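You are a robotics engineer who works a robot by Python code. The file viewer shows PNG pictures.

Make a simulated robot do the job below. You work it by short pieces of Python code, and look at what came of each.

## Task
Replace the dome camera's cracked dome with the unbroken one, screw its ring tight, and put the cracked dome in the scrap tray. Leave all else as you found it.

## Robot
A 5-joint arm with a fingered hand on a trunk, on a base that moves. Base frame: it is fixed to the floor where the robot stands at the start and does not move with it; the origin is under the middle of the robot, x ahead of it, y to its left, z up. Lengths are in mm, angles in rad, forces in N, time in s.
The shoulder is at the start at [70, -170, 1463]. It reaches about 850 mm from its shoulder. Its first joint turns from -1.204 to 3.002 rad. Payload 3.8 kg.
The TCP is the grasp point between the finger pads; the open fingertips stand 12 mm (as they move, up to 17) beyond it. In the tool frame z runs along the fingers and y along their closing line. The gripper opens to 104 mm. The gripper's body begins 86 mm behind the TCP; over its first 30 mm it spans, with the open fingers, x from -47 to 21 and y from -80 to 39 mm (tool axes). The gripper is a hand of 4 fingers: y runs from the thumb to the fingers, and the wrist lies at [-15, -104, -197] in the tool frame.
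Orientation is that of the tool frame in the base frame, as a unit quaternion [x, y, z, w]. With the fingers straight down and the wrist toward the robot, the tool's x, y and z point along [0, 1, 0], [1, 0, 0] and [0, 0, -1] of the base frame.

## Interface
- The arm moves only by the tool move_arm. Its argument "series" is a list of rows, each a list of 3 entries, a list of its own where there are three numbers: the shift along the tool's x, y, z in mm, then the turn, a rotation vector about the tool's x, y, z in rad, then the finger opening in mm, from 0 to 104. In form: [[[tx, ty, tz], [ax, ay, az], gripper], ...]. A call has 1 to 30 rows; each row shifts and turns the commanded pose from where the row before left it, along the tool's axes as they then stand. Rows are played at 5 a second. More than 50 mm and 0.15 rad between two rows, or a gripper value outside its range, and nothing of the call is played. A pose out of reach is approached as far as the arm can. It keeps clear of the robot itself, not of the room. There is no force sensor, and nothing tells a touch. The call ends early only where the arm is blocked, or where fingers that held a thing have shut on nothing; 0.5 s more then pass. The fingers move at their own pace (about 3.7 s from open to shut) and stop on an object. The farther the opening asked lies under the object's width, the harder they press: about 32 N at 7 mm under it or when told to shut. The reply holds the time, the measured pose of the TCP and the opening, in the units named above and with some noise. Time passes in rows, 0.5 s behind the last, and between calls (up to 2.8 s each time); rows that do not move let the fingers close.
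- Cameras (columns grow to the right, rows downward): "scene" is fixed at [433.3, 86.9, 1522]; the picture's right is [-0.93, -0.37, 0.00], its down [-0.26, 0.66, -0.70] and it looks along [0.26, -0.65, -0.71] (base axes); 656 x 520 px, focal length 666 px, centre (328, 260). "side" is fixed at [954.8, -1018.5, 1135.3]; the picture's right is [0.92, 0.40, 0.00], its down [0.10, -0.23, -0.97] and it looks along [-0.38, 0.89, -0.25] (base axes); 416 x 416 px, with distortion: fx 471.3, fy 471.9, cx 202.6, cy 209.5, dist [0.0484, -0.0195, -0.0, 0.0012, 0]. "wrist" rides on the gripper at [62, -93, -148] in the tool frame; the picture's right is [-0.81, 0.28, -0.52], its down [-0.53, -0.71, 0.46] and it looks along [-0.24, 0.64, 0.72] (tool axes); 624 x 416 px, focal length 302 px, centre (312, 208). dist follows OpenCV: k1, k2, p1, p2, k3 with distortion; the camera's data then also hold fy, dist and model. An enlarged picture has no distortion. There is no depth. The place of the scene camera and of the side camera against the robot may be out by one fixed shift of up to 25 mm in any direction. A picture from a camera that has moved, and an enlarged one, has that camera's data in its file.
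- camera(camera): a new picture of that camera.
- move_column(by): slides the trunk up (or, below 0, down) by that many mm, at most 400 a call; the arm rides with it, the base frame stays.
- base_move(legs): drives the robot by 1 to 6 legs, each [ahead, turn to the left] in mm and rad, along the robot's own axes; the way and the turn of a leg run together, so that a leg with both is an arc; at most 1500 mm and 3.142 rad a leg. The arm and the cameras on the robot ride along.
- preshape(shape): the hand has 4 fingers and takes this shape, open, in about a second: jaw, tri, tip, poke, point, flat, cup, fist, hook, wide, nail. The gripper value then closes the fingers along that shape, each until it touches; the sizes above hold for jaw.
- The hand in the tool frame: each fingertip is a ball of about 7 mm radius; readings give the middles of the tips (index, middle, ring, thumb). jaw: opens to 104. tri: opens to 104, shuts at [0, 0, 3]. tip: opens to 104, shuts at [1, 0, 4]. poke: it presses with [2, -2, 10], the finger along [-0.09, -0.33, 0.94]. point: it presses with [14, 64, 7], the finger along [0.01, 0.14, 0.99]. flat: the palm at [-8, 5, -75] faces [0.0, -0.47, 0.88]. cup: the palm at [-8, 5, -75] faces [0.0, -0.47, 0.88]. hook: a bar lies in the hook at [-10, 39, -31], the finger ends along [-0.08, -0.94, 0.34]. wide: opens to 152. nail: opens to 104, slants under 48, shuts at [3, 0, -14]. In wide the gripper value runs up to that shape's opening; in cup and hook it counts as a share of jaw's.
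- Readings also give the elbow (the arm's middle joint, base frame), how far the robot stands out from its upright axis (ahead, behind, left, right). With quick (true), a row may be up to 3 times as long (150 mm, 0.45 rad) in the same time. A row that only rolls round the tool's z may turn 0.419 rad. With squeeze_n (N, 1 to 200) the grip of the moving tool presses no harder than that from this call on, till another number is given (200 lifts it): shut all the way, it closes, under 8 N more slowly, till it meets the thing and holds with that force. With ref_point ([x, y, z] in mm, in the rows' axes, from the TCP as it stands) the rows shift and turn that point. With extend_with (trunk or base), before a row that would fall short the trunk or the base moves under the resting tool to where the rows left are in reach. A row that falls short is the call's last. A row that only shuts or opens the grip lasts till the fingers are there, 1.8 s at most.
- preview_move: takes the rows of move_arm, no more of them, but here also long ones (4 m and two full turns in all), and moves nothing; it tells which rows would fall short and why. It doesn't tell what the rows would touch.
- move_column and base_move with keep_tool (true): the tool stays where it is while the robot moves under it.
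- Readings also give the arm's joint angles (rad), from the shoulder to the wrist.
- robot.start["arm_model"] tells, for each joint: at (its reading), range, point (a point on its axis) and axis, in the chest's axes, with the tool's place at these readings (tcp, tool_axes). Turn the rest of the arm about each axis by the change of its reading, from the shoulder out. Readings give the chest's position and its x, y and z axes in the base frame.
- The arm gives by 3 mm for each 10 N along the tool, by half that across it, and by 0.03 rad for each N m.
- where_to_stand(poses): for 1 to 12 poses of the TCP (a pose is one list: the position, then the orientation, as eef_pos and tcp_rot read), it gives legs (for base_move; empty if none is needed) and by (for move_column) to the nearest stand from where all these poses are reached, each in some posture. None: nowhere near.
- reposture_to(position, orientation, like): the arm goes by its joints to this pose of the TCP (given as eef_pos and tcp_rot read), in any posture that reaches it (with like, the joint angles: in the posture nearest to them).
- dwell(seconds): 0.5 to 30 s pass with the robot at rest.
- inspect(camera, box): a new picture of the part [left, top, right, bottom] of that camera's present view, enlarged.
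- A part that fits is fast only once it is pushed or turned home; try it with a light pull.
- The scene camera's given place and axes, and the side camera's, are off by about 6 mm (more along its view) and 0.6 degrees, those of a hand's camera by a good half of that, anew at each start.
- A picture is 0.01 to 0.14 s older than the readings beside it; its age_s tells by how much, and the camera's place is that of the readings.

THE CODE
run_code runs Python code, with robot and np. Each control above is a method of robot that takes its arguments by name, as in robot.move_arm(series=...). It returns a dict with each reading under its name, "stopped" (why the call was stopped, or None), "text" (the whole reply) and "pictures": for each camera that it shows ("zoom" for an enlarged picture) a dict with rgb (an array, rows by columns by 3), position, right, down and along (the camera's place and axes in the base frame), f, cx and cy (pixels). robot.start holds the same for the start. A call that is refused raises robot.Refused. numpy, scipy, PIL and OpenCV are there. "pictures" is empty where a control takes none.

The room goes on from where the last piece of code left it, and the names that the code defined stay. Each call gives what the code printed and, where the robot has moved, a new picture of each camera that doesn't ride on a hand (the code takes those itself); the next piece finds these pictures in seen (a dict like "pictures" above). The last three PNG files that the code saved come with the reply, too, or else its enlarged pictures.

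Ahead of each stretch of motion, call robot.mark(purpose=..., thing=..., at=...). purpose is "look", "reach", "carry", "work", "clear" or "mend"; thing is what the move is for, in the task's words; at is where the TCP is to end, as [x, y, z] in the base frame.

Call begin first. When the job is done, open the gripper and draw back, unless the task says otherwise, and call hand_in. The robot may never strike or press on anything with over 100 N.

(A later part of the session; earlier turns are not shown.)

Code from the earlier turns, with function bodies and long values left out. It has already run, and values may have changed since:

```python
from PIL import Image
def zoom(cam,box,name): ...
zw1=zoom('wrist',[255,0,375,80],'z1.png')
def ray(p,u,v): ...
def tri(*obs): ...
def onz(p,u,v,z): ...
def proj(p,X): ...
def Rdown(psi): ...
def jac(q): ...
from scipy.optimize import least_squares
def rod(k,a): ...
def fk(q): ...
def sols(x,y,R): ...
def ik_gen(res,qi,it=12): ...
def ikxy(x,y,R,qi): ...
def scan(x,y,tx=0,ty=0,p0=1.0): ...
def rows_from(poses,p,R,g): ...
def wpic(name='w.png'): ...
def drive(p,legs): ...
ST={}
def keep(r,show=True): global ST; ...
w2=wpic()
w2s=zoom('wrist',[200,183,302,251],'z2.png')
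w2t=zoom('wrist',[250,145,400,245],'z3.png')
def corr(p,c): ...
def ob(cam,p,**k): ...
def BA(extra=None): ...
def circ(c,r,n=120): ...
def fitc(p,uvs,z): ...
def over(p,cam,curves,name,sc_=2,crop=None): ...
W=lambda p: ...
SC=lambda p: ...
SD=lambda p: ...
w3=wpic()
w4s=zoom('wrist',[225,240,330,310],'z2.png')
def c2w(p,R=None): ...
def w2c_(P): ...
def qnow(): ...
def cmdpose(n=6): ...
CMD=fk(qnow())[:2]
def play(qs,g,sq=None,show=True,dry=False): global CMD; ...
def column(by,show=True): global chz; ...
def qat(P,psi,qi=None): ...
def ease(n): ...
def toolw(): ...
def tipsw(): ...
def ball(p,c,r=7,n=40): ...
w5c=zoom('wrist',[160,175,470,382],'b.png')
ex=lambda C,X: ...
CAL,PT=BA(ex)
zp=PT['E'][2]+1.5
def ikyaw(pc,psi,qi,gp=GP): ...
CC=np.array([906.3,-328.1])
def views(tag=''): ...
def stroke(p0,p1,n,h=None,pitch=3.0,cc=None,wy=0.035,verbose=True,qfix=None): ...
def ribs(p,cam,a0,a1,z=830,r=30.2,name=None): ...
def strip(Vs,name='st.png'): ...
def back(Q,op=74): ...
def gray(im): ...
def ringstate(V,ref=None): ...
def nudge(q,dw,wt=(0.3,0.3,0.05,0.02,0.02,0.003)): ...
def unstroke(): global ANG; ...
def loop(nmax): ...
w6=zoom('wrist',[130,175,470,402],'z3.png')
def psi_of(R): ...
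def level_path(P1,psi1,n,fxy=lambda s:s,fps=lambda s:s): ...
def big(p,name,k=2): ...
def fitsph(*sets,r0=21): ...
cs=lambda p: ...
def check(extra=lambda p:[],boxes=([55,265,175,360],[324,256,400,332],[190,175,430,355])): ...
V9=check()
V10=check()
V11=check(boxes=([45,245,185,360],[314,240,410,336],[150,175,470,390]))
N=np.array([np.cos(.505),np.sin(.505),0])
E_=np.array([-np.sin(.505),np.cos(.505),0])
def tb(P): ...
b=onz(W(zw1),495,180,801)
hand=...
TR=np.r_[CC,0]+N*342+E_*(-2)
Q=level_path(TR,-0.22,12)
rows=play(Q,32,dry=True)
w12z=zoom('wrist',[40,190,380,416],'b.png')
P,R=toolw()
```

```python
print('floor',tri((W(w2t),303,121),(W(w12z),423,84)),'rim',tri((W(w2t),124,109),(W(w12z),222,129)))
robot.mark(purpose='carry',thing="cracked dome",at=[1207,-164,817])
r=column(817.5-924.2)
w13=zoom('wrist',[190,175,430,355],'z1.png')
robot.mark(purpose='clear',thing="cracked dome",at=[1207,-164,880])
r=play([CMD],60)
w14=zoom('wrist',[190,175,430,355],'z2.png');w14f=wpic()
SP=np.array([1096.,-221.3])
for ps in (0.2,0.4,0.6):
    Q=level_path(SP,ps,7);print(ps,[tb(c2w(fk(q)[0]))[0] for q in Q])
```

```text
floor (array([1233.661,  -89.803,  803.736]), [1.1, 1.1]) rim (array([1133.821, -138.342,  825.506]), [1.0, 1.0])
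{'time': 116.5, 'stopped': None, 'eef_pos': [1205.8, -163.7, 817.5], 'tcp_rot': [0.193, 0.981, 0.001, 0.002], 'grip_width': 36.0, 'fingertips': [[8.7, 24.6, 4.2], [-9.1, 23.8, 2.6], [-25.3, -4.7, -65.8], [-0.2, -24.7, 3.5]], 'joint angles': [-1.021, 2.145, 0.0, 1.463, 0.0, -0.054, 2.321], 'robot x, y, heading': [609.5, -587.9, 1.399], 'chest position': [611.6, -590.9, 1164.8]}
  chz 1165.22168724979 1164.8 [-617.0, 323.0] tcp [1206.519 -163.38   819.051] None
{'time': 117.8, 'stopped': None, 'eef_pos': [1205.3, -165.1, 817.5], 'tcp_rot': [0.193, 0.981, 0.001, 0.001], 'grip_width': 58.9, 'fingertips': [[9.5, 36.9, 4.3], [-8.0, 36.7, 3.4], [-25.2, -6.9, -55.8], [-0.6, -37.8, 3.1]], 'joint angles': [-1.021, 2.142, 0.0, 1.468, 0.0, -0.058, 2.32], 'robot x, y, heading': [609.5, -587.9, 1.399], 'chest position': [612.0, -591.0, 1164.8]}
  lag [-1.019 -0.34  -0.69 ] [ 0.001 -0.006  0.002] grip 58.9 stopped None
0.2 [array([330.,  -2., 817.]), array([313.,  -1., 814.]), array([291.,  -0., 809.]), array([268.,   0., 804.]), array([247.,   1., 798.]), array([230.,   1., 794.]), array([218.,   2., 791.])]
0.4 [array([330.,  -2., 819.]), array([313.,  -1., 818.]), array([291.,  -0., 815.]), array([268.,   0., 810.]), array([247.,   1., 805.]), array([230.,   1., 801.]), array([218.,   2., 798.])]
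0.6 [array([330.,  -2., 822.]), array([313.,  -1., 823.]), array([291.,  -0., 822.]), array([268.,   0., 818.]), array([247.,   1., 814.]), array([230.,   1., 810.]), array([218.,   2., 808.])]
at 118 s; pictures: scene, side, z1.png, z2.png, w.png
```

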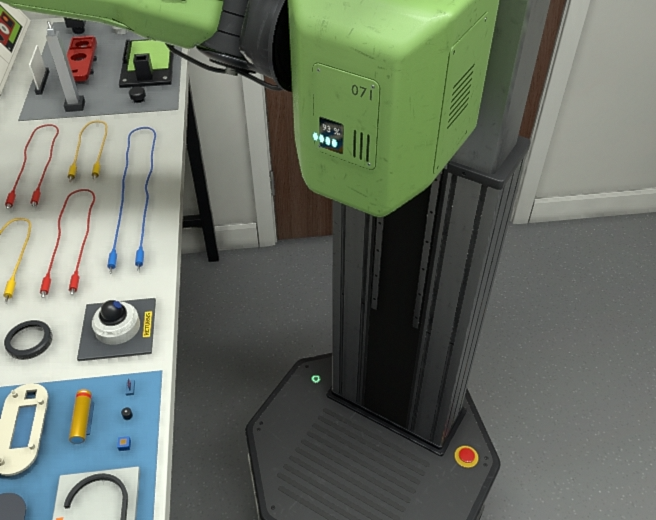

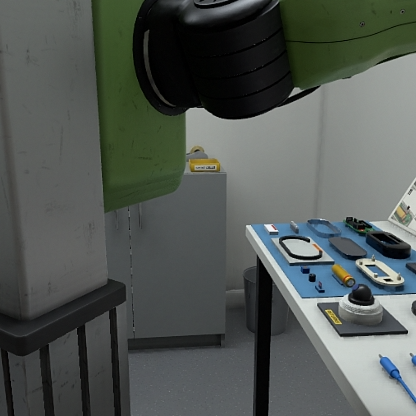

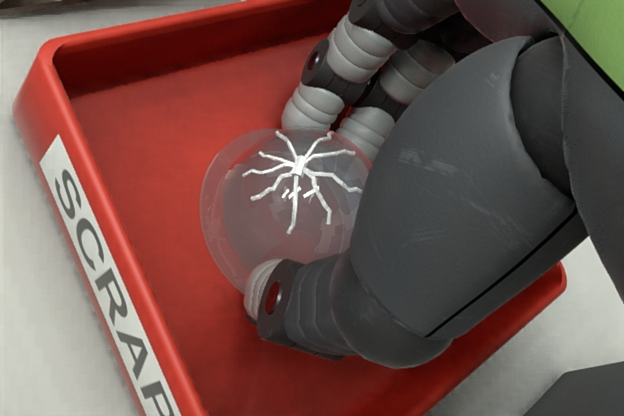

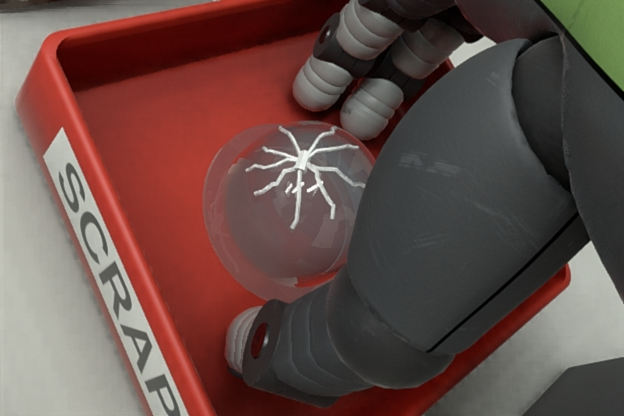

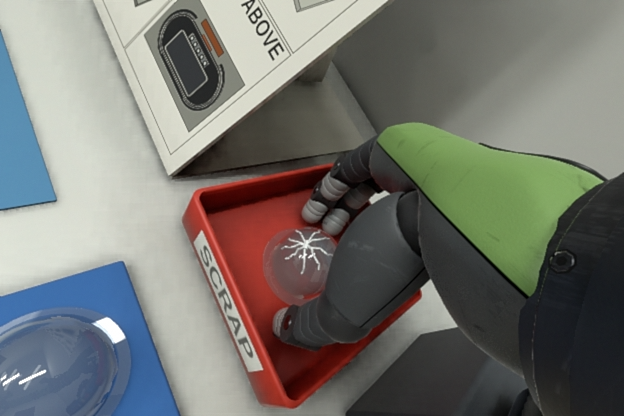

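```python
r=column(55)
robot.mark(purpose='reach',thing="unbroken dome",at=[1096,-221,819])
Q=level_path(SP,0.5,7)
r=play(Q,64)
w15=zoom('wrist',[180,190,390,370],'b.png')
over(w15,'wrist',[circ([*SP,808],25.6,70),ball(w15,np.r_[SP,816],20.8,60)]+[ball(w15,tipsw()[i]) for i in (0,1)],'z1.png')
P,R=toolw();print(P,w15['position']-R@[62,-93,-148])
```

```text
{'time': 119.1, 'stopped': None, 'eef_pos': [1205.2, -166.1, 872.5], 'tcp_rot': [0.193, 0.981, 0.001, 0.001], 'grip_width': 59.4, 'fingertips': [[9.5, 36.9, 4.3], [-8.0, 36.7, 3.4], [-25.2, -6.9, -55.4], [-0.6, -37.8, 3.1]], 'joint angles': [-1.019, 2.14, 0.0, 1.47, 0.0, -0.058, 2.32], 'robot x, y, heading': [609.5, -587.9, 1.399], 'chest position': [611.7, -589.8, 1219.1]}
  chz 1220.22168724979 1219.1 [-672.0, 268.0] tcp [1205.073 -164.94   872.947] None
{'time': 121.0, 'stopped': None, 'eef_pos': [1095.8, -222.4, 855.9], 'tcp_rot': [-0.166, 0.986, 0.003, 0.001], 'grip_width': 62.4, 'fingertips': [[9.5, 38.7, 4.7], [-7.3, 39.5, 4.6], [-25.2, -6.9, -55.4], [-0.5, -39.7, 3.0]], 'joint angles': [-0.871, 1.923, 0.0, 1.714, 0.0, 0.171, 1.524], 'robot x, y, heading': [609.5, -587.9, 1.399], 'chest position': [611.1, -590.5, 1220.3]}
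  lag [-1.047 -1.448 -1.324] [ 0.005 -0.002  0.004] grip 62.4 stopped None
[1094.953 -222.748  855.895] [1094.894 -221.943  854.871]
at 121 s; pictures: scene, side, b.png, z1.png
```

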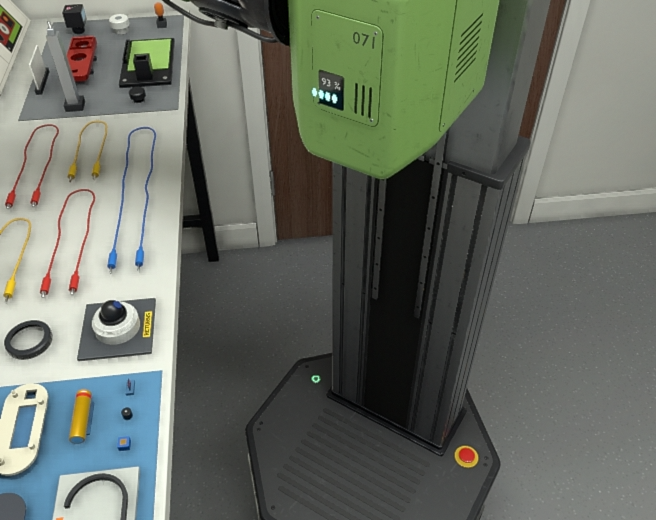

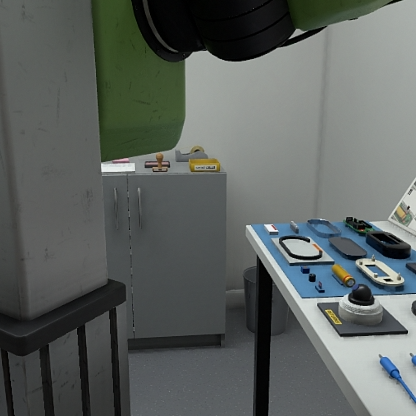

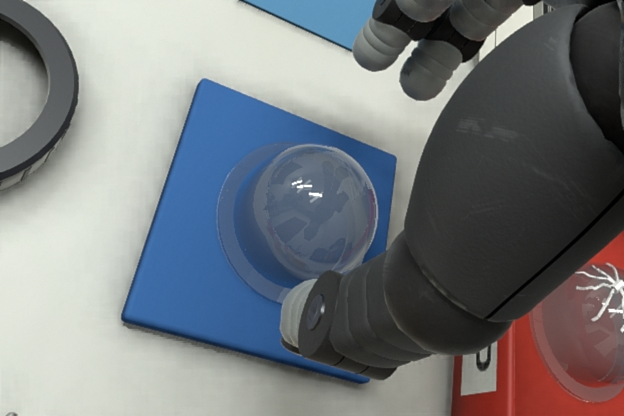

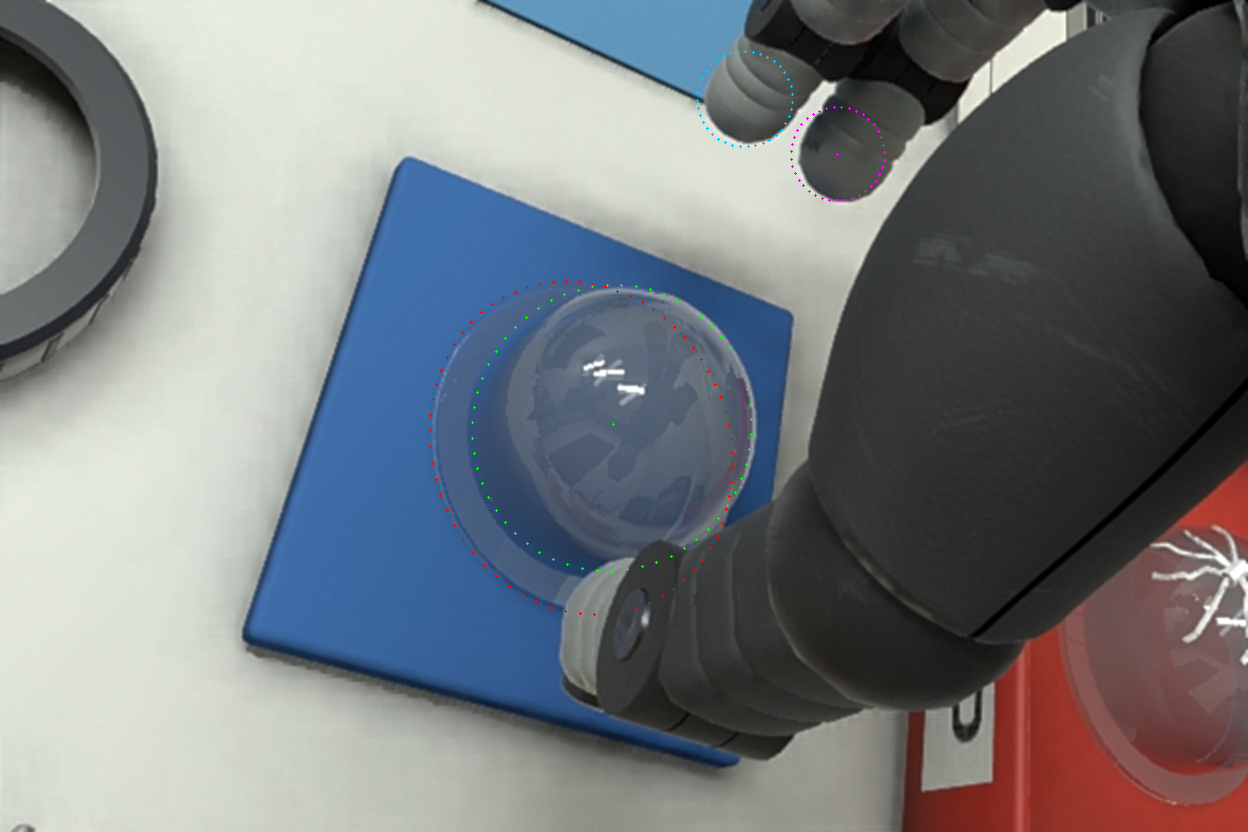

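```python
Xs=[tri((W(w15),203,77),(W(w4s),119,83),(W(w2s),85,91),(W(w5c),514,290)),tri((W(w15),397,157),(W(w4s),394,45),(W(w2s),362,44),(W(w12z),133,218)),tri((W(w15),121,319),(W(w4s),192,406),(W(w2s),198,384))]
print(Xs)
zp=np.mean([x[0][2] for x in Xs[:2]]);assert 803<zp<808
robot.mark(purpose='reach',thing="unbroken dome",at=[1096,-221,819])
r=column(zp+13.3-855.5)
w16=zoom('wrist',[190,175,430,355],'z1.png')
robot.mark(purpose='carry',thing="unbroken dome",at=[906,-328,845])
r=play([CMD],32,sq=12)
w17=zoom('wrist',[190,175,430,355],'z2.png')
Image.fromarray(V10[2]['rgb']).save('z3.png')
```

```text
[(array([1043.26 , -208.586,  803.29 ]), [0.6, 0.5, 0.9, 0.8]), (array([1110.257, -170.84 ,  802.244]), [0.4, 0.5, 1.1, 1.1]), (array([1079.767, -274.446,  801.911]), [0.2, 0.3, 0.5])]
Traceback (most recent call last):
  File "code45", line 3, in <module>
    zp=np.mean([x[0][2] for x in Xs[:2]]);assert 803<zp<808
                                                 ^^^^^^^^^^
AssertionError
at 121 s; pictures: none, as the robot has not moved
```

```python
ob('wrist',w15,F=(203,78),E=(397,157),G=(122,319))
ob('wrist',w5c,F=(514,290),E=(612,331))
ob('wrist',w12z,E=(133,218))
ob('wrist',V9[2],A=(177,48),B=(9,317))
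ob('wrist',V11[2],A=(163,85),B=(33,290),C=(265,402))
ob('wrist',w6,B=(157,88),C=(89,318),D=(323,353))
CAL2,PT2=BA(ex);print(CAL2);print(PT2)
W2=lambda p:corr(p,CAL2['wrist'])
e15=np.array([(434,425),(445,365),(480,320),(540,288),(445,500),(480,560),(540,603)])/2
for z in (803,805,807):
    print(z,fitc(W2(w15),e15,z)[0],fitc(W2(w2s),[(195,165),(205,130),(240,103),(200,200),(240,255),(290,280),(330,284),(370,268),(395,225)],z)[0],
  fitc(W2(w4s),[(218,185),(228,145),(260,109),(300,97),(228,240),(265,285),(325,306),(370,295),(400,262)],z)[0],fitc(W2(w12z),np.array([(10,605),(80,568),(160,557),(238,586),(280,660),(268,745),(220,825)])/2,z)[0])
print('pad edge',[ (dz,proj(W2(w15),PT2['G']-[0,0,dz])*2) for dz in (0,2,4)])
```

```text
cost 159.28904031912788 154 sd [0.416 0.374 0.506 0.001 0.001 0.001] [0.261 0.257 0.68 ]
{'wrist': array([ 0.488,  0.693,  1.031, -0.006,  0.002, -0.001]), 'scene': array([-3.63 ,  5.032,  9.536, -0.006, -0.002, -0.001]), 'side': array([-1.26 ,  0.5  , 19.533, -0.001,  0.002,  0.001])}
{'A': array([ 843.099, -309.722,  805.762]), 'B': array([ 888.779, -392.418,  805.884]), 'C': array([ 971.586, -346.464,  805.946]), 'D': array([ 926.19 , -264.128,  806.23 ]), 'E': array([1111.035, -172.772,  805.274]), 'F': array([1044.055, -209.973,  805.218]), 'G': array([1080.467, -275.951,  805.401]), 'H': array([1144.338, -240.847,  809.29 ]), 'K': array([ 898.558, -336.039,  858.906]), 'ti': array([ 880.923, -287.8  ,  885.53 ]), 'tm': array([ 896.286, -280.715,  885.101]), 'tt': array([ 924.194, -373.675,  886.097])}
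803 [1098.153 -218.738   26.07 ] [1098.108 -218.192   26.117] [1099.661 -219.503   25.938] [1098.992 -220.973   26.169]
805 [1097.842 -219.861   25.808] [1097.467 -219.402   25.981] [1098.873 -220.412   25.803] [1099.108 -221.014   25.973]
807 [1097.531 -220.984   25.545] [1096.826 -220.612   25.845] [1098.085 -221.32    25.668] [1099.225 -221.055   25.777]
pad edge [(0, array([[238.893, 637.959]])), (2, array([[234.881, 640.519]])), (4, array([[230.932, 643.038]]))]
at 121 s; pictures: none, as the robot has not moved
```

```python
robot.mark(purpose='reach',thing="unbroken dome",at=[1097,-221,818])
r=column(818.3-855.5)
w16=zoom('wrist',[190,175,430,355],'z1.png')
big({'rgb':np.vstack([w16['rgb'][40:400,120:480],V9[2]['rgb'][40:400,120:480]])},'z2.png',2)
```

```text
{'time': 122.0, 'stopped': None, 'eef_pos': [1095.9, -221.6, 818.2], 'tcp_rot': [-0.165, 0.986, 0.002, 0.001], 'grip_width': 62.4, 'fingertips': [[9.5, 38.7, 4.7], [-7.3, 39.5, 4.6], [-25.2, -6.9, -55.4], [-0.5, -39.7, 3.0]], 'joint angles': [-0.869, 1.929, 0.0, 1.71, 0.0, 0.175, 1.531], 'robot x, y, heading': [609.5, -587.9, 1.399], 'chest position': [610.8, -590.7, 1182.1]}
  chz 1183.02168724979 1182.1 [-635.0, 305.0] tcp [1095.804 -220.729  820.68 ] None
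at 122 s; pictures: scene, side, z1.png, z2.png
```

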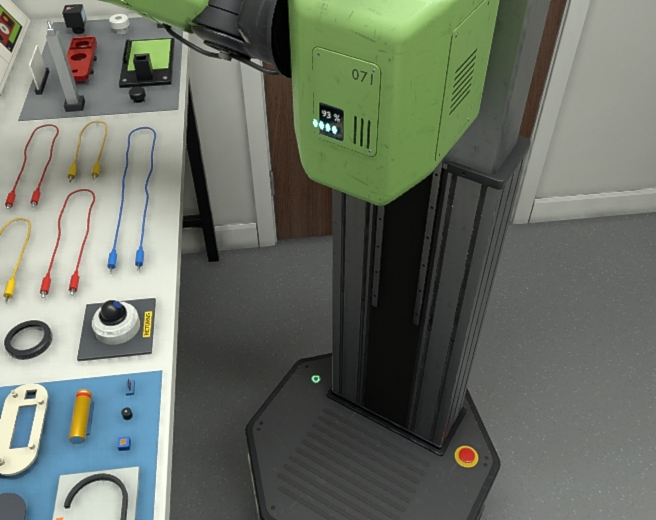

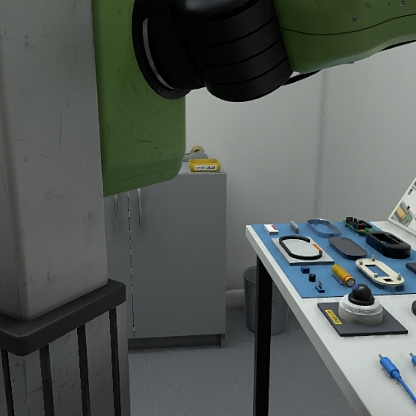

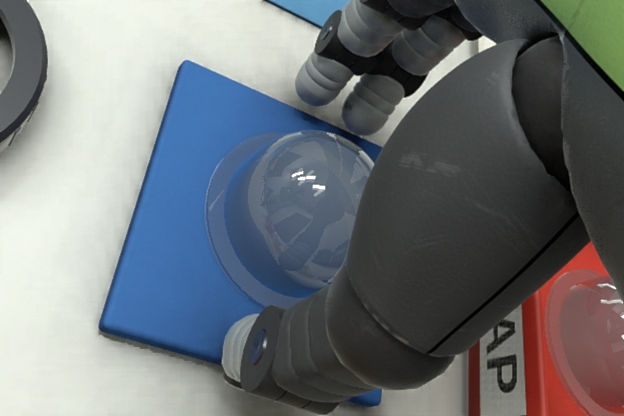

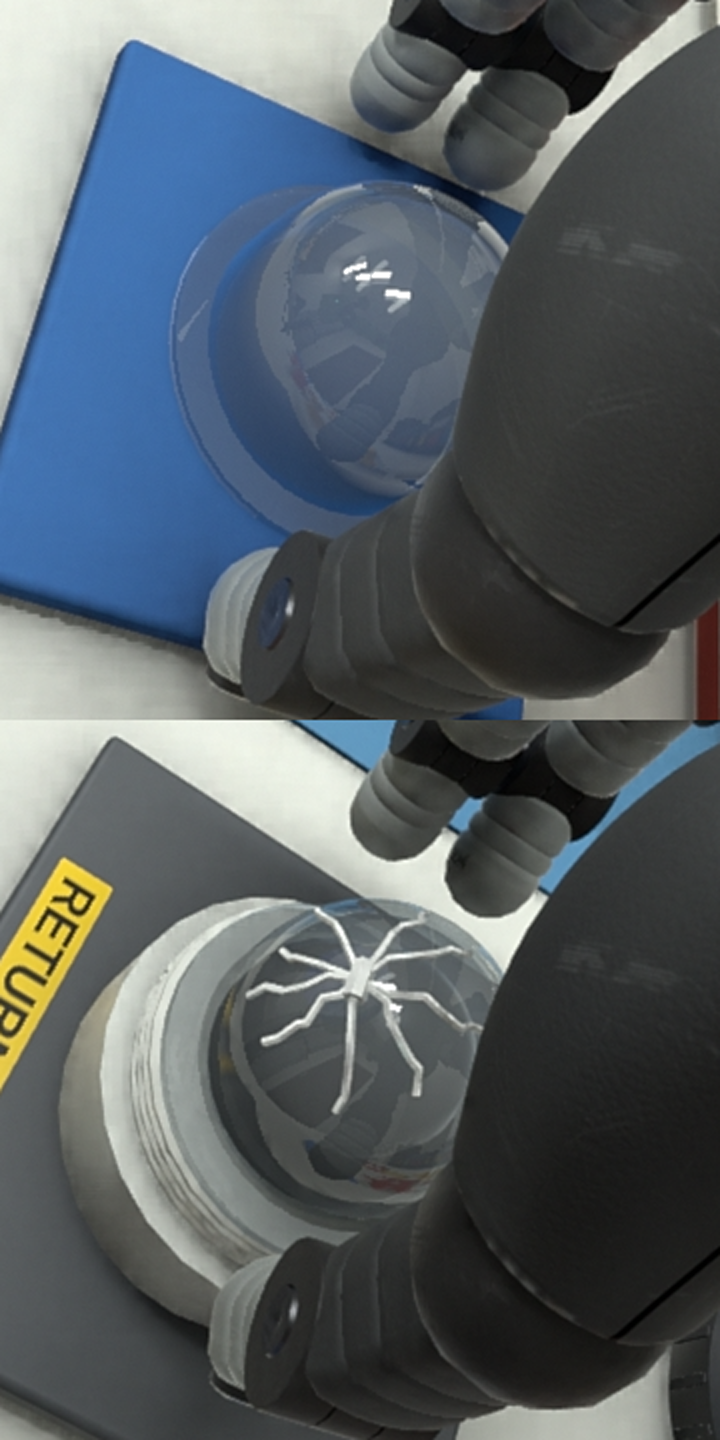

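```python
robot.mark(purpose='carry',thing="unbroken dome",at=[906,-328,845])
r=play([CMD],32,sq=12)
r=column(88)
w17=zoom('wrist',[190,175,430,355],'b.png')
assert ST['fingertips'][0][1]-ST['fingertips'][3][1]>47.5
Q=level_path(CC,0.7,9)
print([tb(c2w(fk(q)[0]))[0] for q in Q])
r=play(Q,32)
P,R=toolw();print(P)
V18=check(lambda p:[circ([*CC,P[2]-12.5],25.6,70)],boxes=([45,245,185,360],[324,245,404,325],[190,175,430,355]))
over(V18[0],'scene',[circ([*CC,P[2]-12.5],25.6,70)],'z1.png',1.5);over(V18[1],'side',[circ([*CC,P[2]-12.5],25.6,70),circ([*CC,831.5],25.6,70),circ([*CC,836],18,50)],'z2.png',2.5);big(V18[2],'z3.png',1.3)
```

```text
{'time': 123.3, 'stopped': None, 'eef_pos': [1096.0, -221.7, 818.2], 'tcp_rot': [-0.165, 0.986, 0.002, 0.001], 'grip_width': 35.8, 'fingertips': [[9.4, 23.1, 4.0], [-8.6, 25.8, 4.6], [-24.8, -6.1, -60.7], [0.3, -25.8, 3.2]], 'joint angles': [-0.869, 1.927, 0.0, 1.71, 0.0, 0.173, 1.529], 'robot x, y, heading': [609.5, -587.9, 1.399], 'chest position': [610.8, -590.7, 1182.2]}
  lag [0.336 0.329 0.296] [ 0.006 -0.004  0.002] grip 35.8 stopped None
{'time': 124.9, 'stopped': None, 'eef_pos': [1095.3, -223.1, 906.1], 'tcp_rot': [-0.165, 0.986, 0.003, 0.0], 'grip_width': 36.5, 'fingertips': [[9.4, 23.1, 4.0], [-8.6, 25.8, 4.6], [-24.9, -3.6, -65.0], [0.3, -25.8, 3.2]], 'joint angles': [-0.869, 1.923, 0.0, 1.71, 0.0, 0.175, 1.527], 'robot x, y, heading': [609.5, -587.9, 1.399], 'chest position': [611.9, -591.2, 1270.5]}
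  chz 1271.02168724979 1270.5 [-723.0, 217.0] tcp [1096.074 -221.891  907.693] None
[array([202.,   2., 901.]), array([181.,   1., 892.]), array([154.,   1., 884.]), array([124.,   1., 878.]), array([ 93.,   1., 874.]), array([ 63.,   0., 874.]), array([ 37.,   0., 877.]), array([ 15.,   0., 882.]), array([  0.,  -0., 886.])]
{'time': 127.3, 'stopped': None, 'eef_pos': [903.8, -329.9, 886.6], 'tcp_rot': [-0.261, 0.965, 0.002, 0.0], 'grip_width': 36.0, 'fingertips': [[7.7, 24.0, 4.1], [-7.7, 26.3, 4.6], [-24.9, -3.6, -65.0], [0.3, -25.8, 3.2]], 'joint angles': [-0.963, 1.754, 0.0, 2.37, 0.0, -0.393, 1.18], 'robot x, y, heading': [609.5, -587.9, 1.399], 'chest position': [610.1, -589.4, 1271.4]}
  lag [-1.765 -1.231  0.425] [ 0.006  0.    -0.001] grip 36.0 stopped None
[ 904.535 -329.331  886.712]
at 127 s; pictures: scene, side, z1.png, z2.png, z3.png
```

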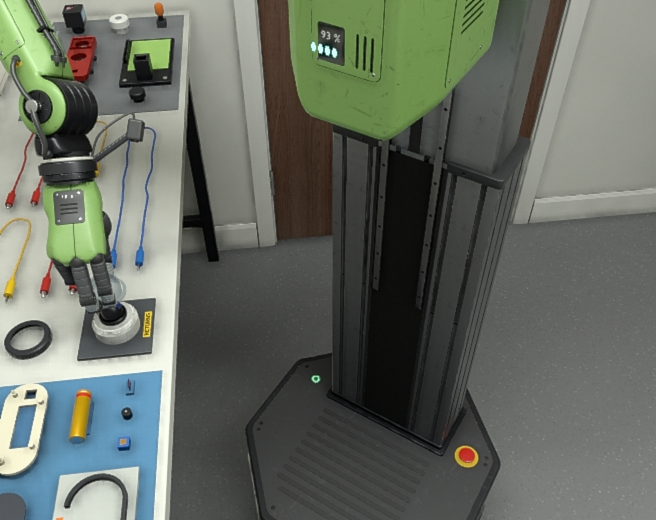

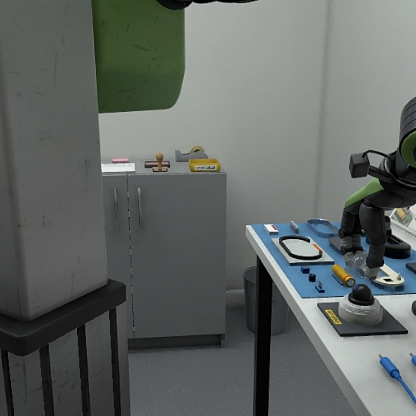

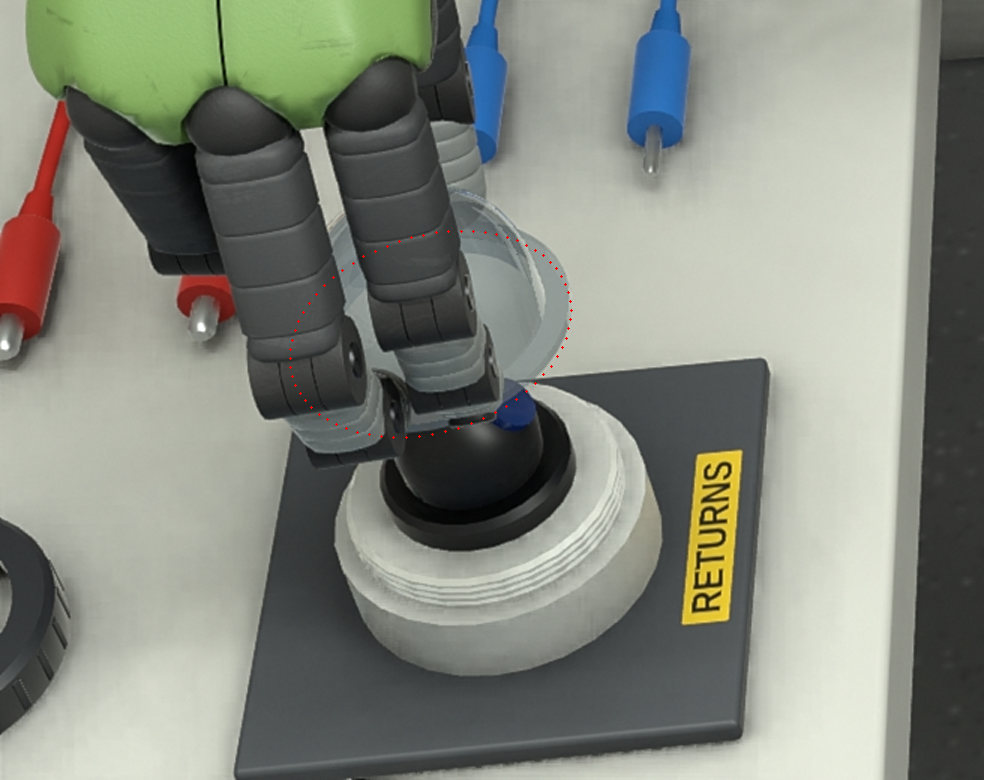

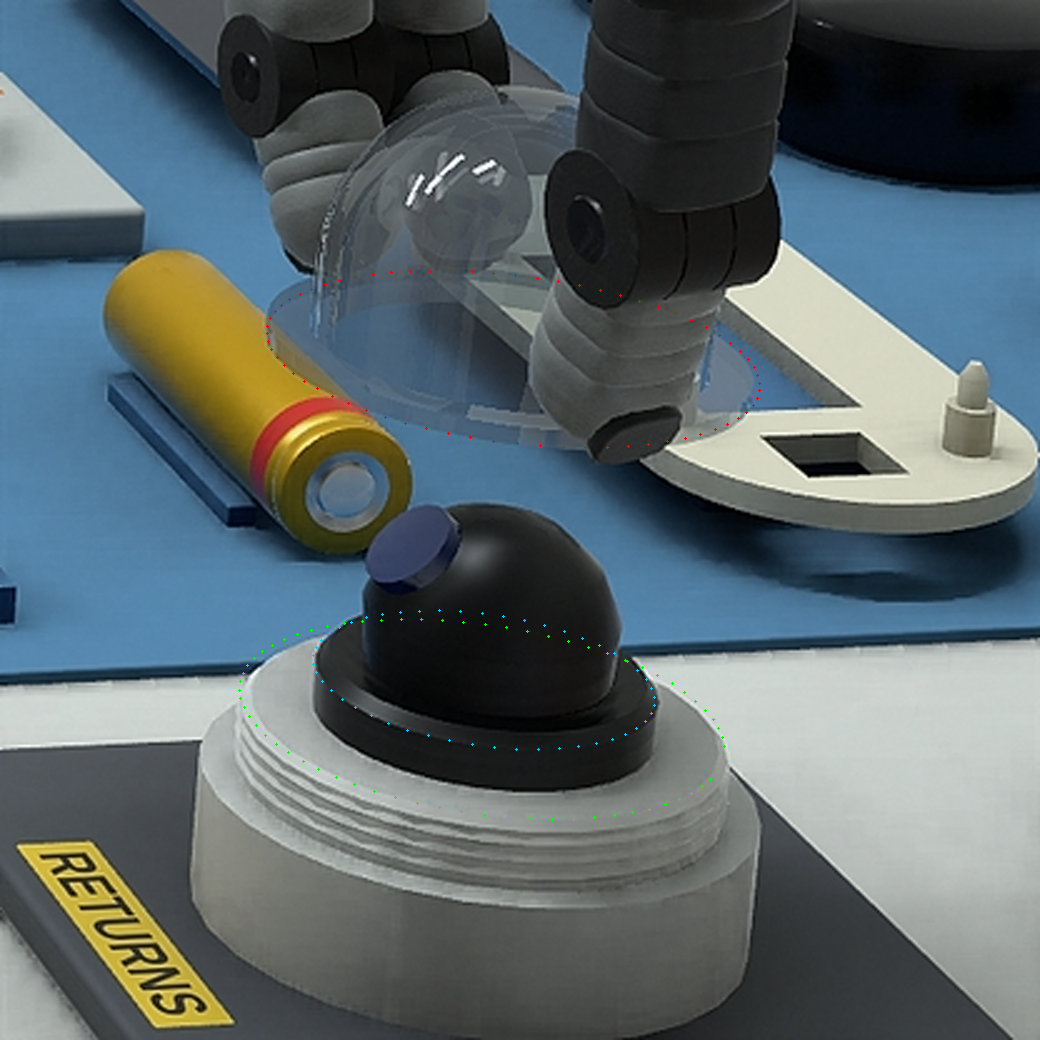

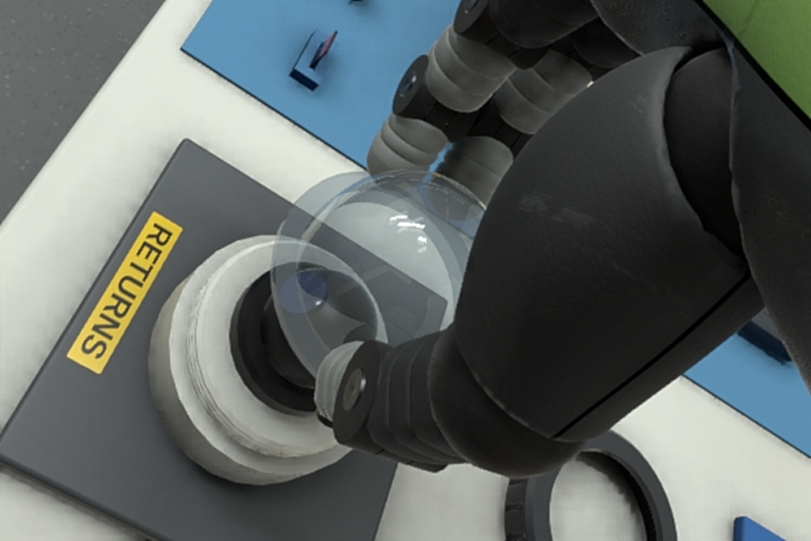

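```python
def fit3(sets,r,c0):
    def f(v):
        return np.concatenate([[np.linalg.norm(onz(p,u,w,v[2])[:2]-v[:2])-r for u,w in uv] for p,uv in sets])
    s=least_squares(f,c0);return s.x,np.abs(s.fun).max()
c,e=fit3([(SD(V18[1]),np.array([(266,325),(290,292),(350,398),(450,432),(755,382),(735,420),(730,341)])/2.5),(SC(V18[0]),np.array([(525,232),(555,258),(570,300),(560,345),(530,380)])/1.5)],25.6,[*CC,874]);print(c,e)
assert np.linalg.norm(c[:2]-CC)<1.4
robot.mark(purpose='carry',thing="unbroken dome",at=[906,-328,844])
r=column(831.5+0.8-c[2]-0.3)
V19=views()
```

```text
[ 906.446 -329.551  875.142] 0.6099578244902233
Traceback (most recent call last):
  File "code49", line 6, in <module>
    assert np.linalg.norm(c[:2]-CC)<1.4
           ^^^^^^^^^^^^^^^^^^^^^^^^^^^^
AssertionError
at 127 s; pictures: none, as the robot has not moved
```

```python
robot.mark(purpose='carry',thing="unbroken dome",at=[906,-328,844])
r=column(-34)
P,R=toolw()
V19=check(boxes=([62,272,172,359],[326,266,396,336],[190,175,430,355]))
over(V19[0],'scene',[circ([*CC,840.5],25.6,70)],'z1.png',2);over(V19[1],'side',[circ([*CC,840.5],25.6,70)],'z2.png',2.5);over(V19[2],'wrist',[circ([*CC,840.5],25.6,70),circ([*CC,831.5],25.6,70)],'z3.png',2)
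```

```text
{'time': 128.4, 'stopped': None, 'eef_pos': [904.6, -330.1, 852.6], 'tcp_rot': [-0.261, 0.965, 0.001, 0.001], 'grip_width': 35.7, 'fingertips': [[9.3, 24.2, 4.0], [-7.7, 26.3, 4.6], [-24.9, -3.6, -65.0], [0.3, -25.8, 3.2]], 'joint angles': [-0.963, 1.759, 0.0, 2.37, 0.0, -0.393, 1.185], 'robot x, y, heading': [609.5, -587.9, 1.399], 'chest position': [611.0, -590.3, 1237.1]}
  chz 1237.02168724979 1237.1 [-689.0, 251.0] tcp [ 904.527 -329.085  852.972] None
at 128 s; pictures: scene, side, z1.png, z2.png, z3.png
```

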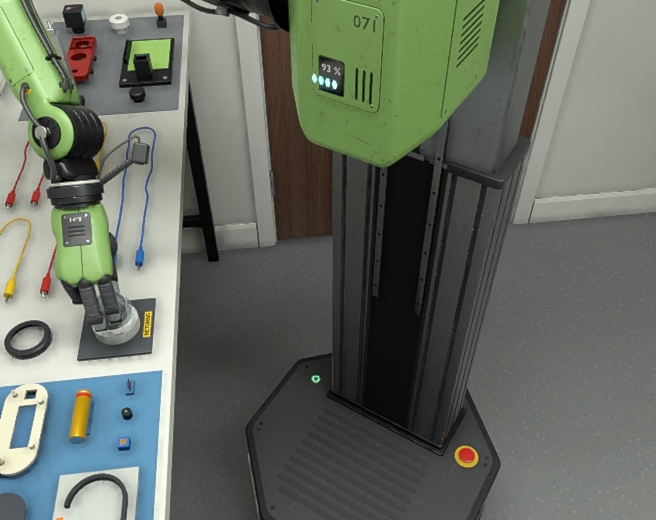

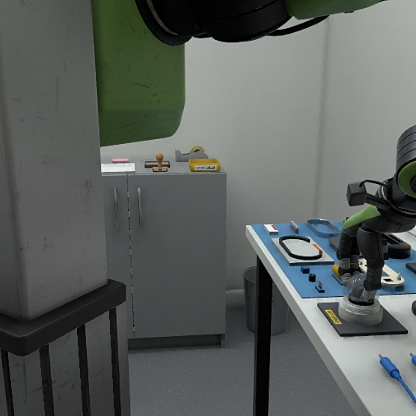

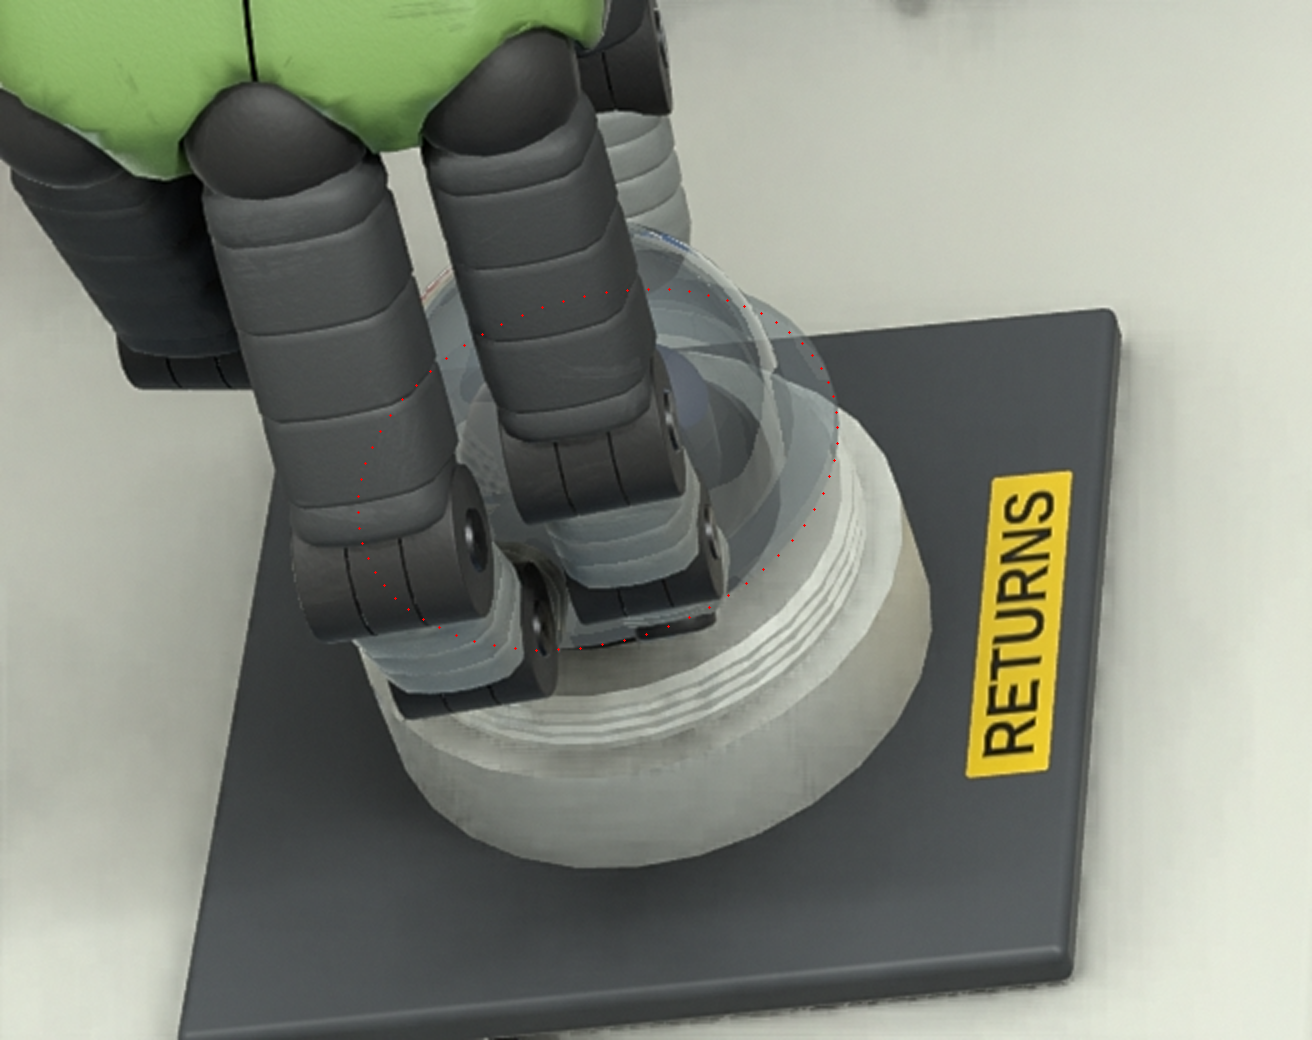

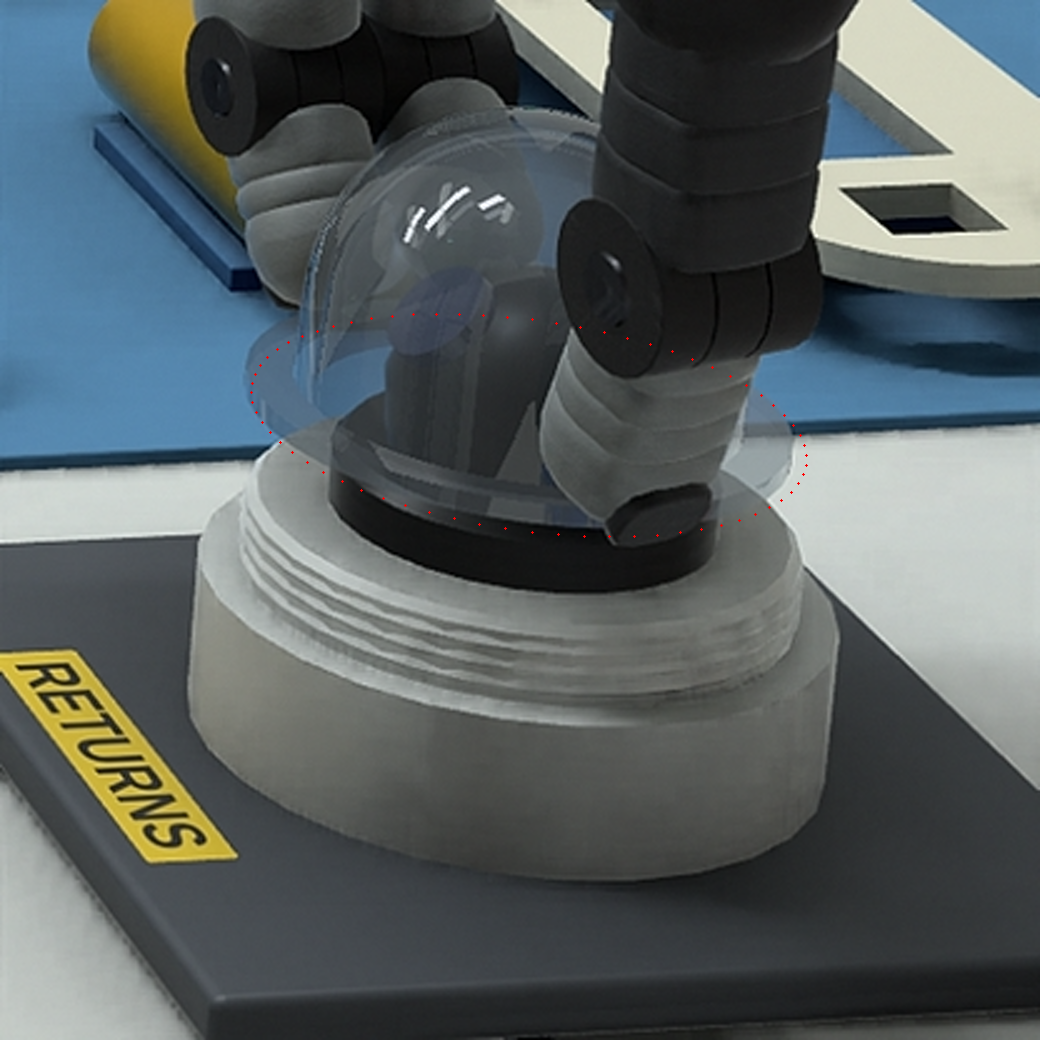

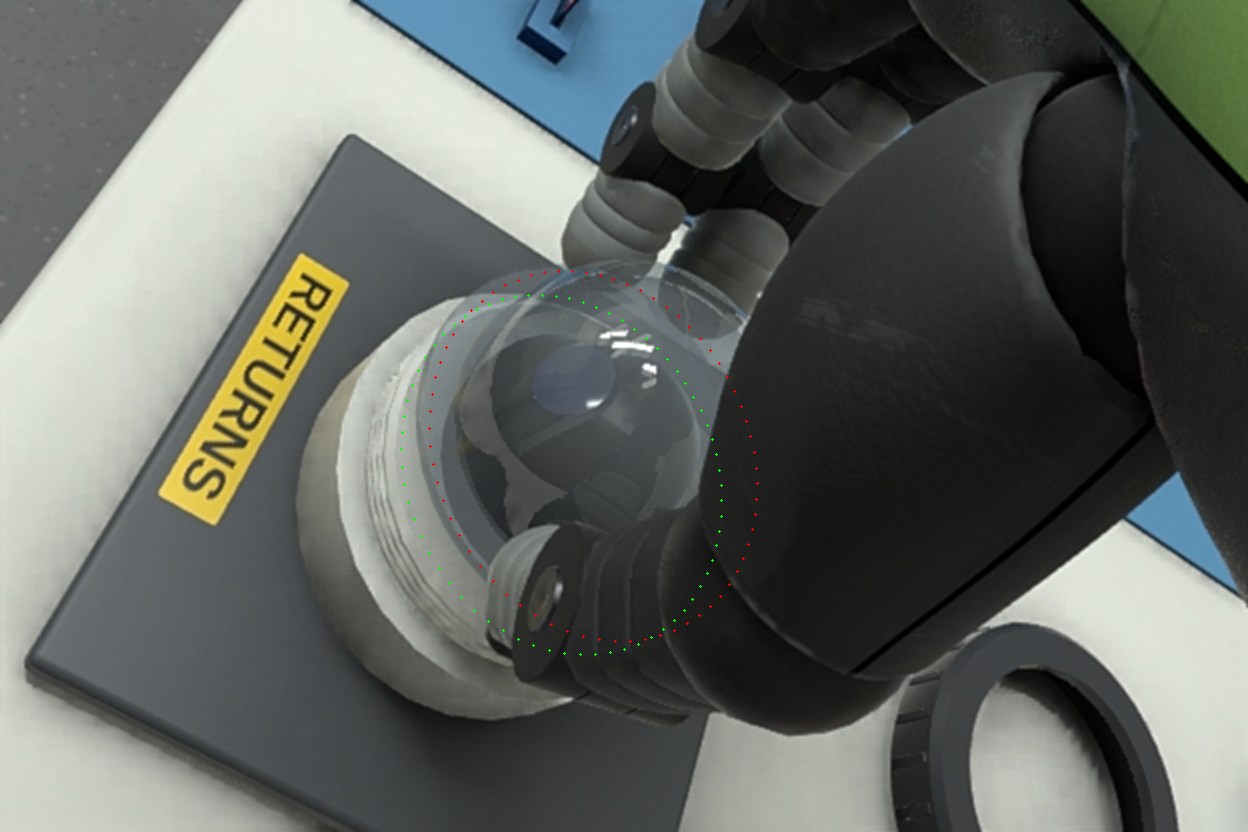

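```python
robot.mark(purpose='carry',thing="unbroken dome",at=[906,-328,844])
z0=CMD[0][2];q=qat([*(CC+[0.8,0.5]),0],0.7,qnow());dz=fk(q)[0][2]-z0;print(dz)
r=play([q],32)
r=column(-8.9-dz)
V20=check(boxes=([62,272,172,359],[326,266,396,336],[190,175,430,355]))
big(V20[0],'z1.png',1.5);big(V20[1],'z2.png',2.2);big(V20[2],'z3.png',1.3)
```

```text
-0.2879504882339461
{'time': 128.9, 'stopped': None, 'eef_pos': [906.7, -329.3, 852.6], 'tcp_rot': [-0.261, 0.965, 0.002, 0.0], 'grip_width': 35.7, 'fingertips': [[9.3, 24.2, 4.0], [-7.7, 26.3, 4.6], [-24.9, -3.6, -65.0], [0.3, -25.8, 3.2]], 'joint angles': [-0.962, 1.759, 0.0, 2.365, 0.0, -0.387, 1.185], 'robot x, y, heading': [609.5, -587.9, 1.399], 'chest position': [611.2, -590.4, 1237.1]}
  lag [-1.538 -0.658  0.631] [ 0.005  0.001 -0.001] grip 35.7 stopped None
{'time': 129.6, 'stopped': None, 'eef_pos': [906.2, -328.6, 843.6], 'tcp_rot': [-0.261, 0.965, 0.002, 0.0], 'grip_width': 36.1, 'fingertips': [[9.3, 24.2, 4.0], [-7.7, 26.3, 4.6], [-24.9, -3.6, -65.0], [0.3, -25.8, 3.2]], 'joint angles': [-0.962, 1.758, 0.0, 2.365, 0.0, -0.387, 1.185], 'robot x, y, heading': [609.5, -587.9, 1.399], 'chest position': [611.6, -591.3, 1228.2]}
  chz 1228.4096377380238 1228.2 [-681.0, 259.0] tcp [ 905.528 -328.316  843.975] None
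at 130 s; pictures: scene, side, z1.png, z2.png, z3.png
```

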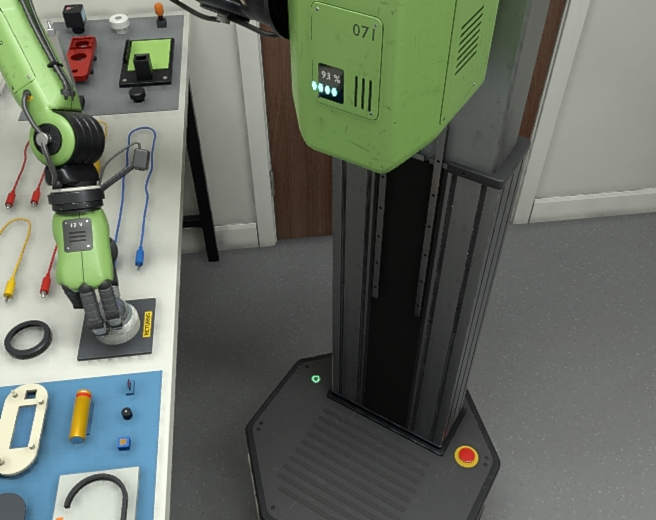

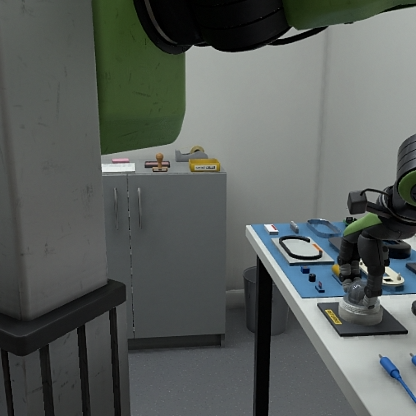

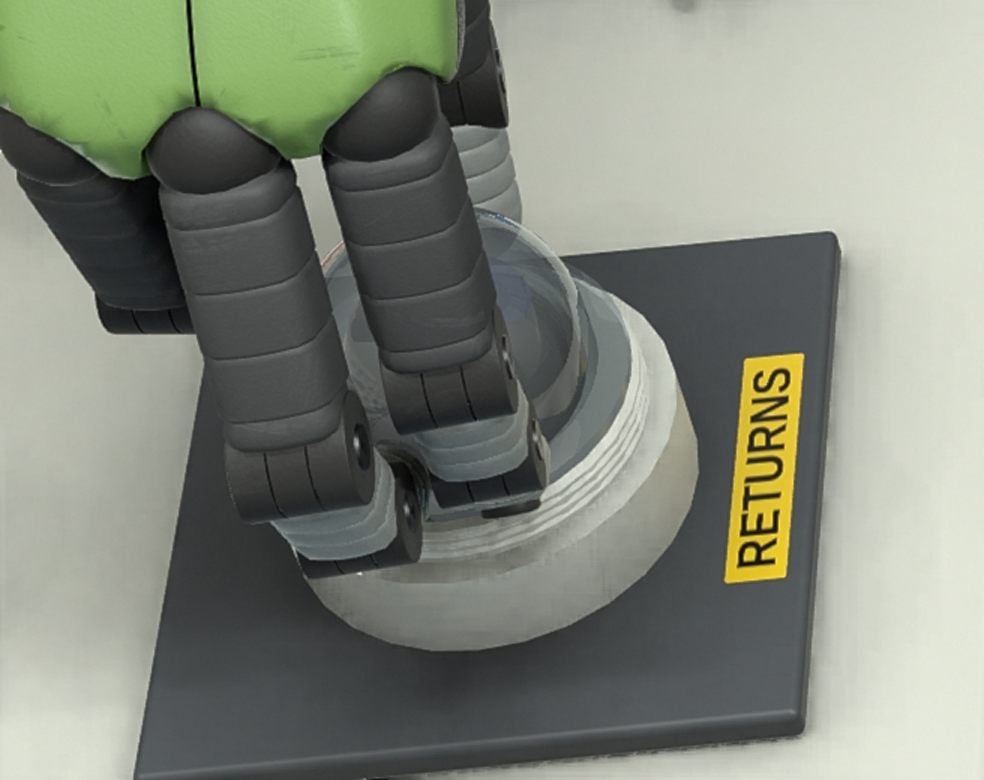

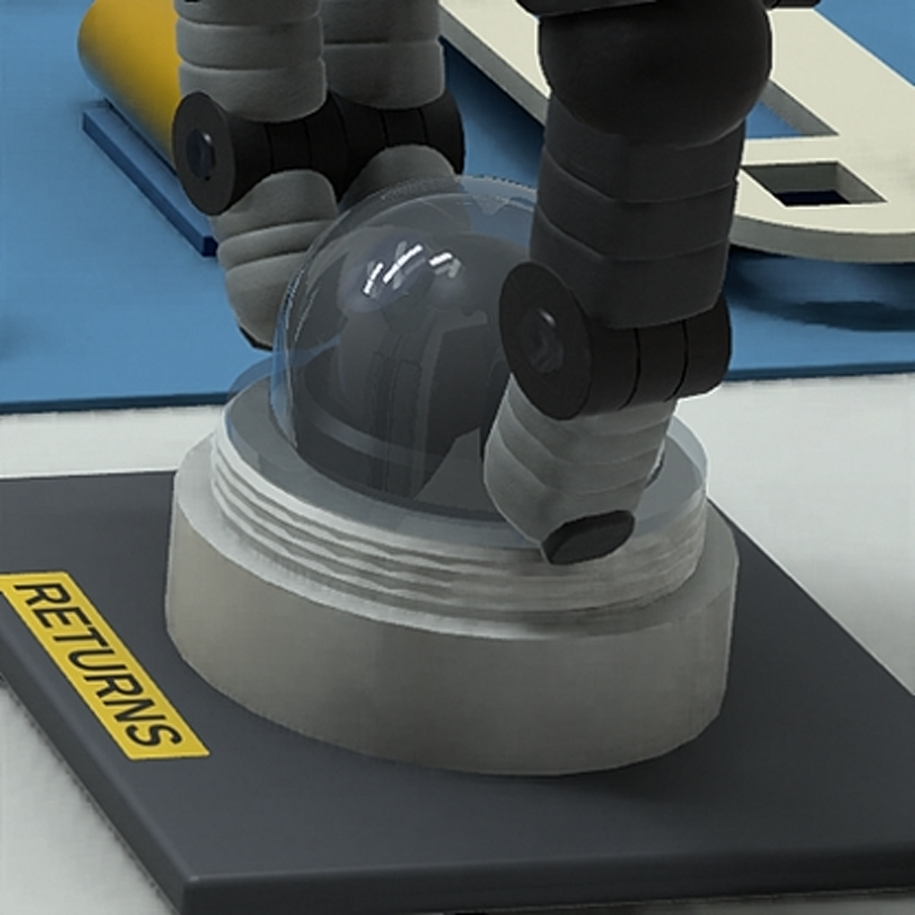

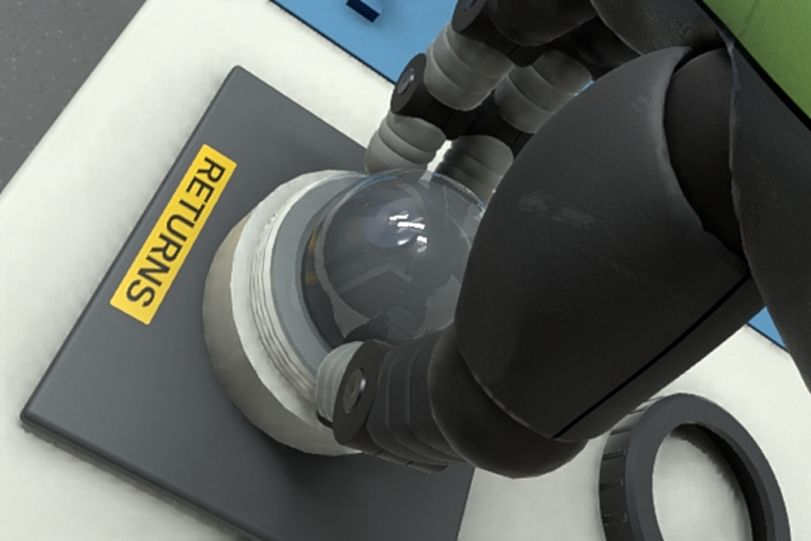

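```python
s21=zoom('scene',[0,298,109,384],'b.png')
over(s21,'scene',[circ([1004.5,-266.5,813.3],28.2,70),circ([1004.5,-266.5,801.3],30,70),circ([1004.5,-266.5,813.3],22.3,70)],'z1.png',2)
```

```text
at 130 s; pictures: b.png, z1.png
```

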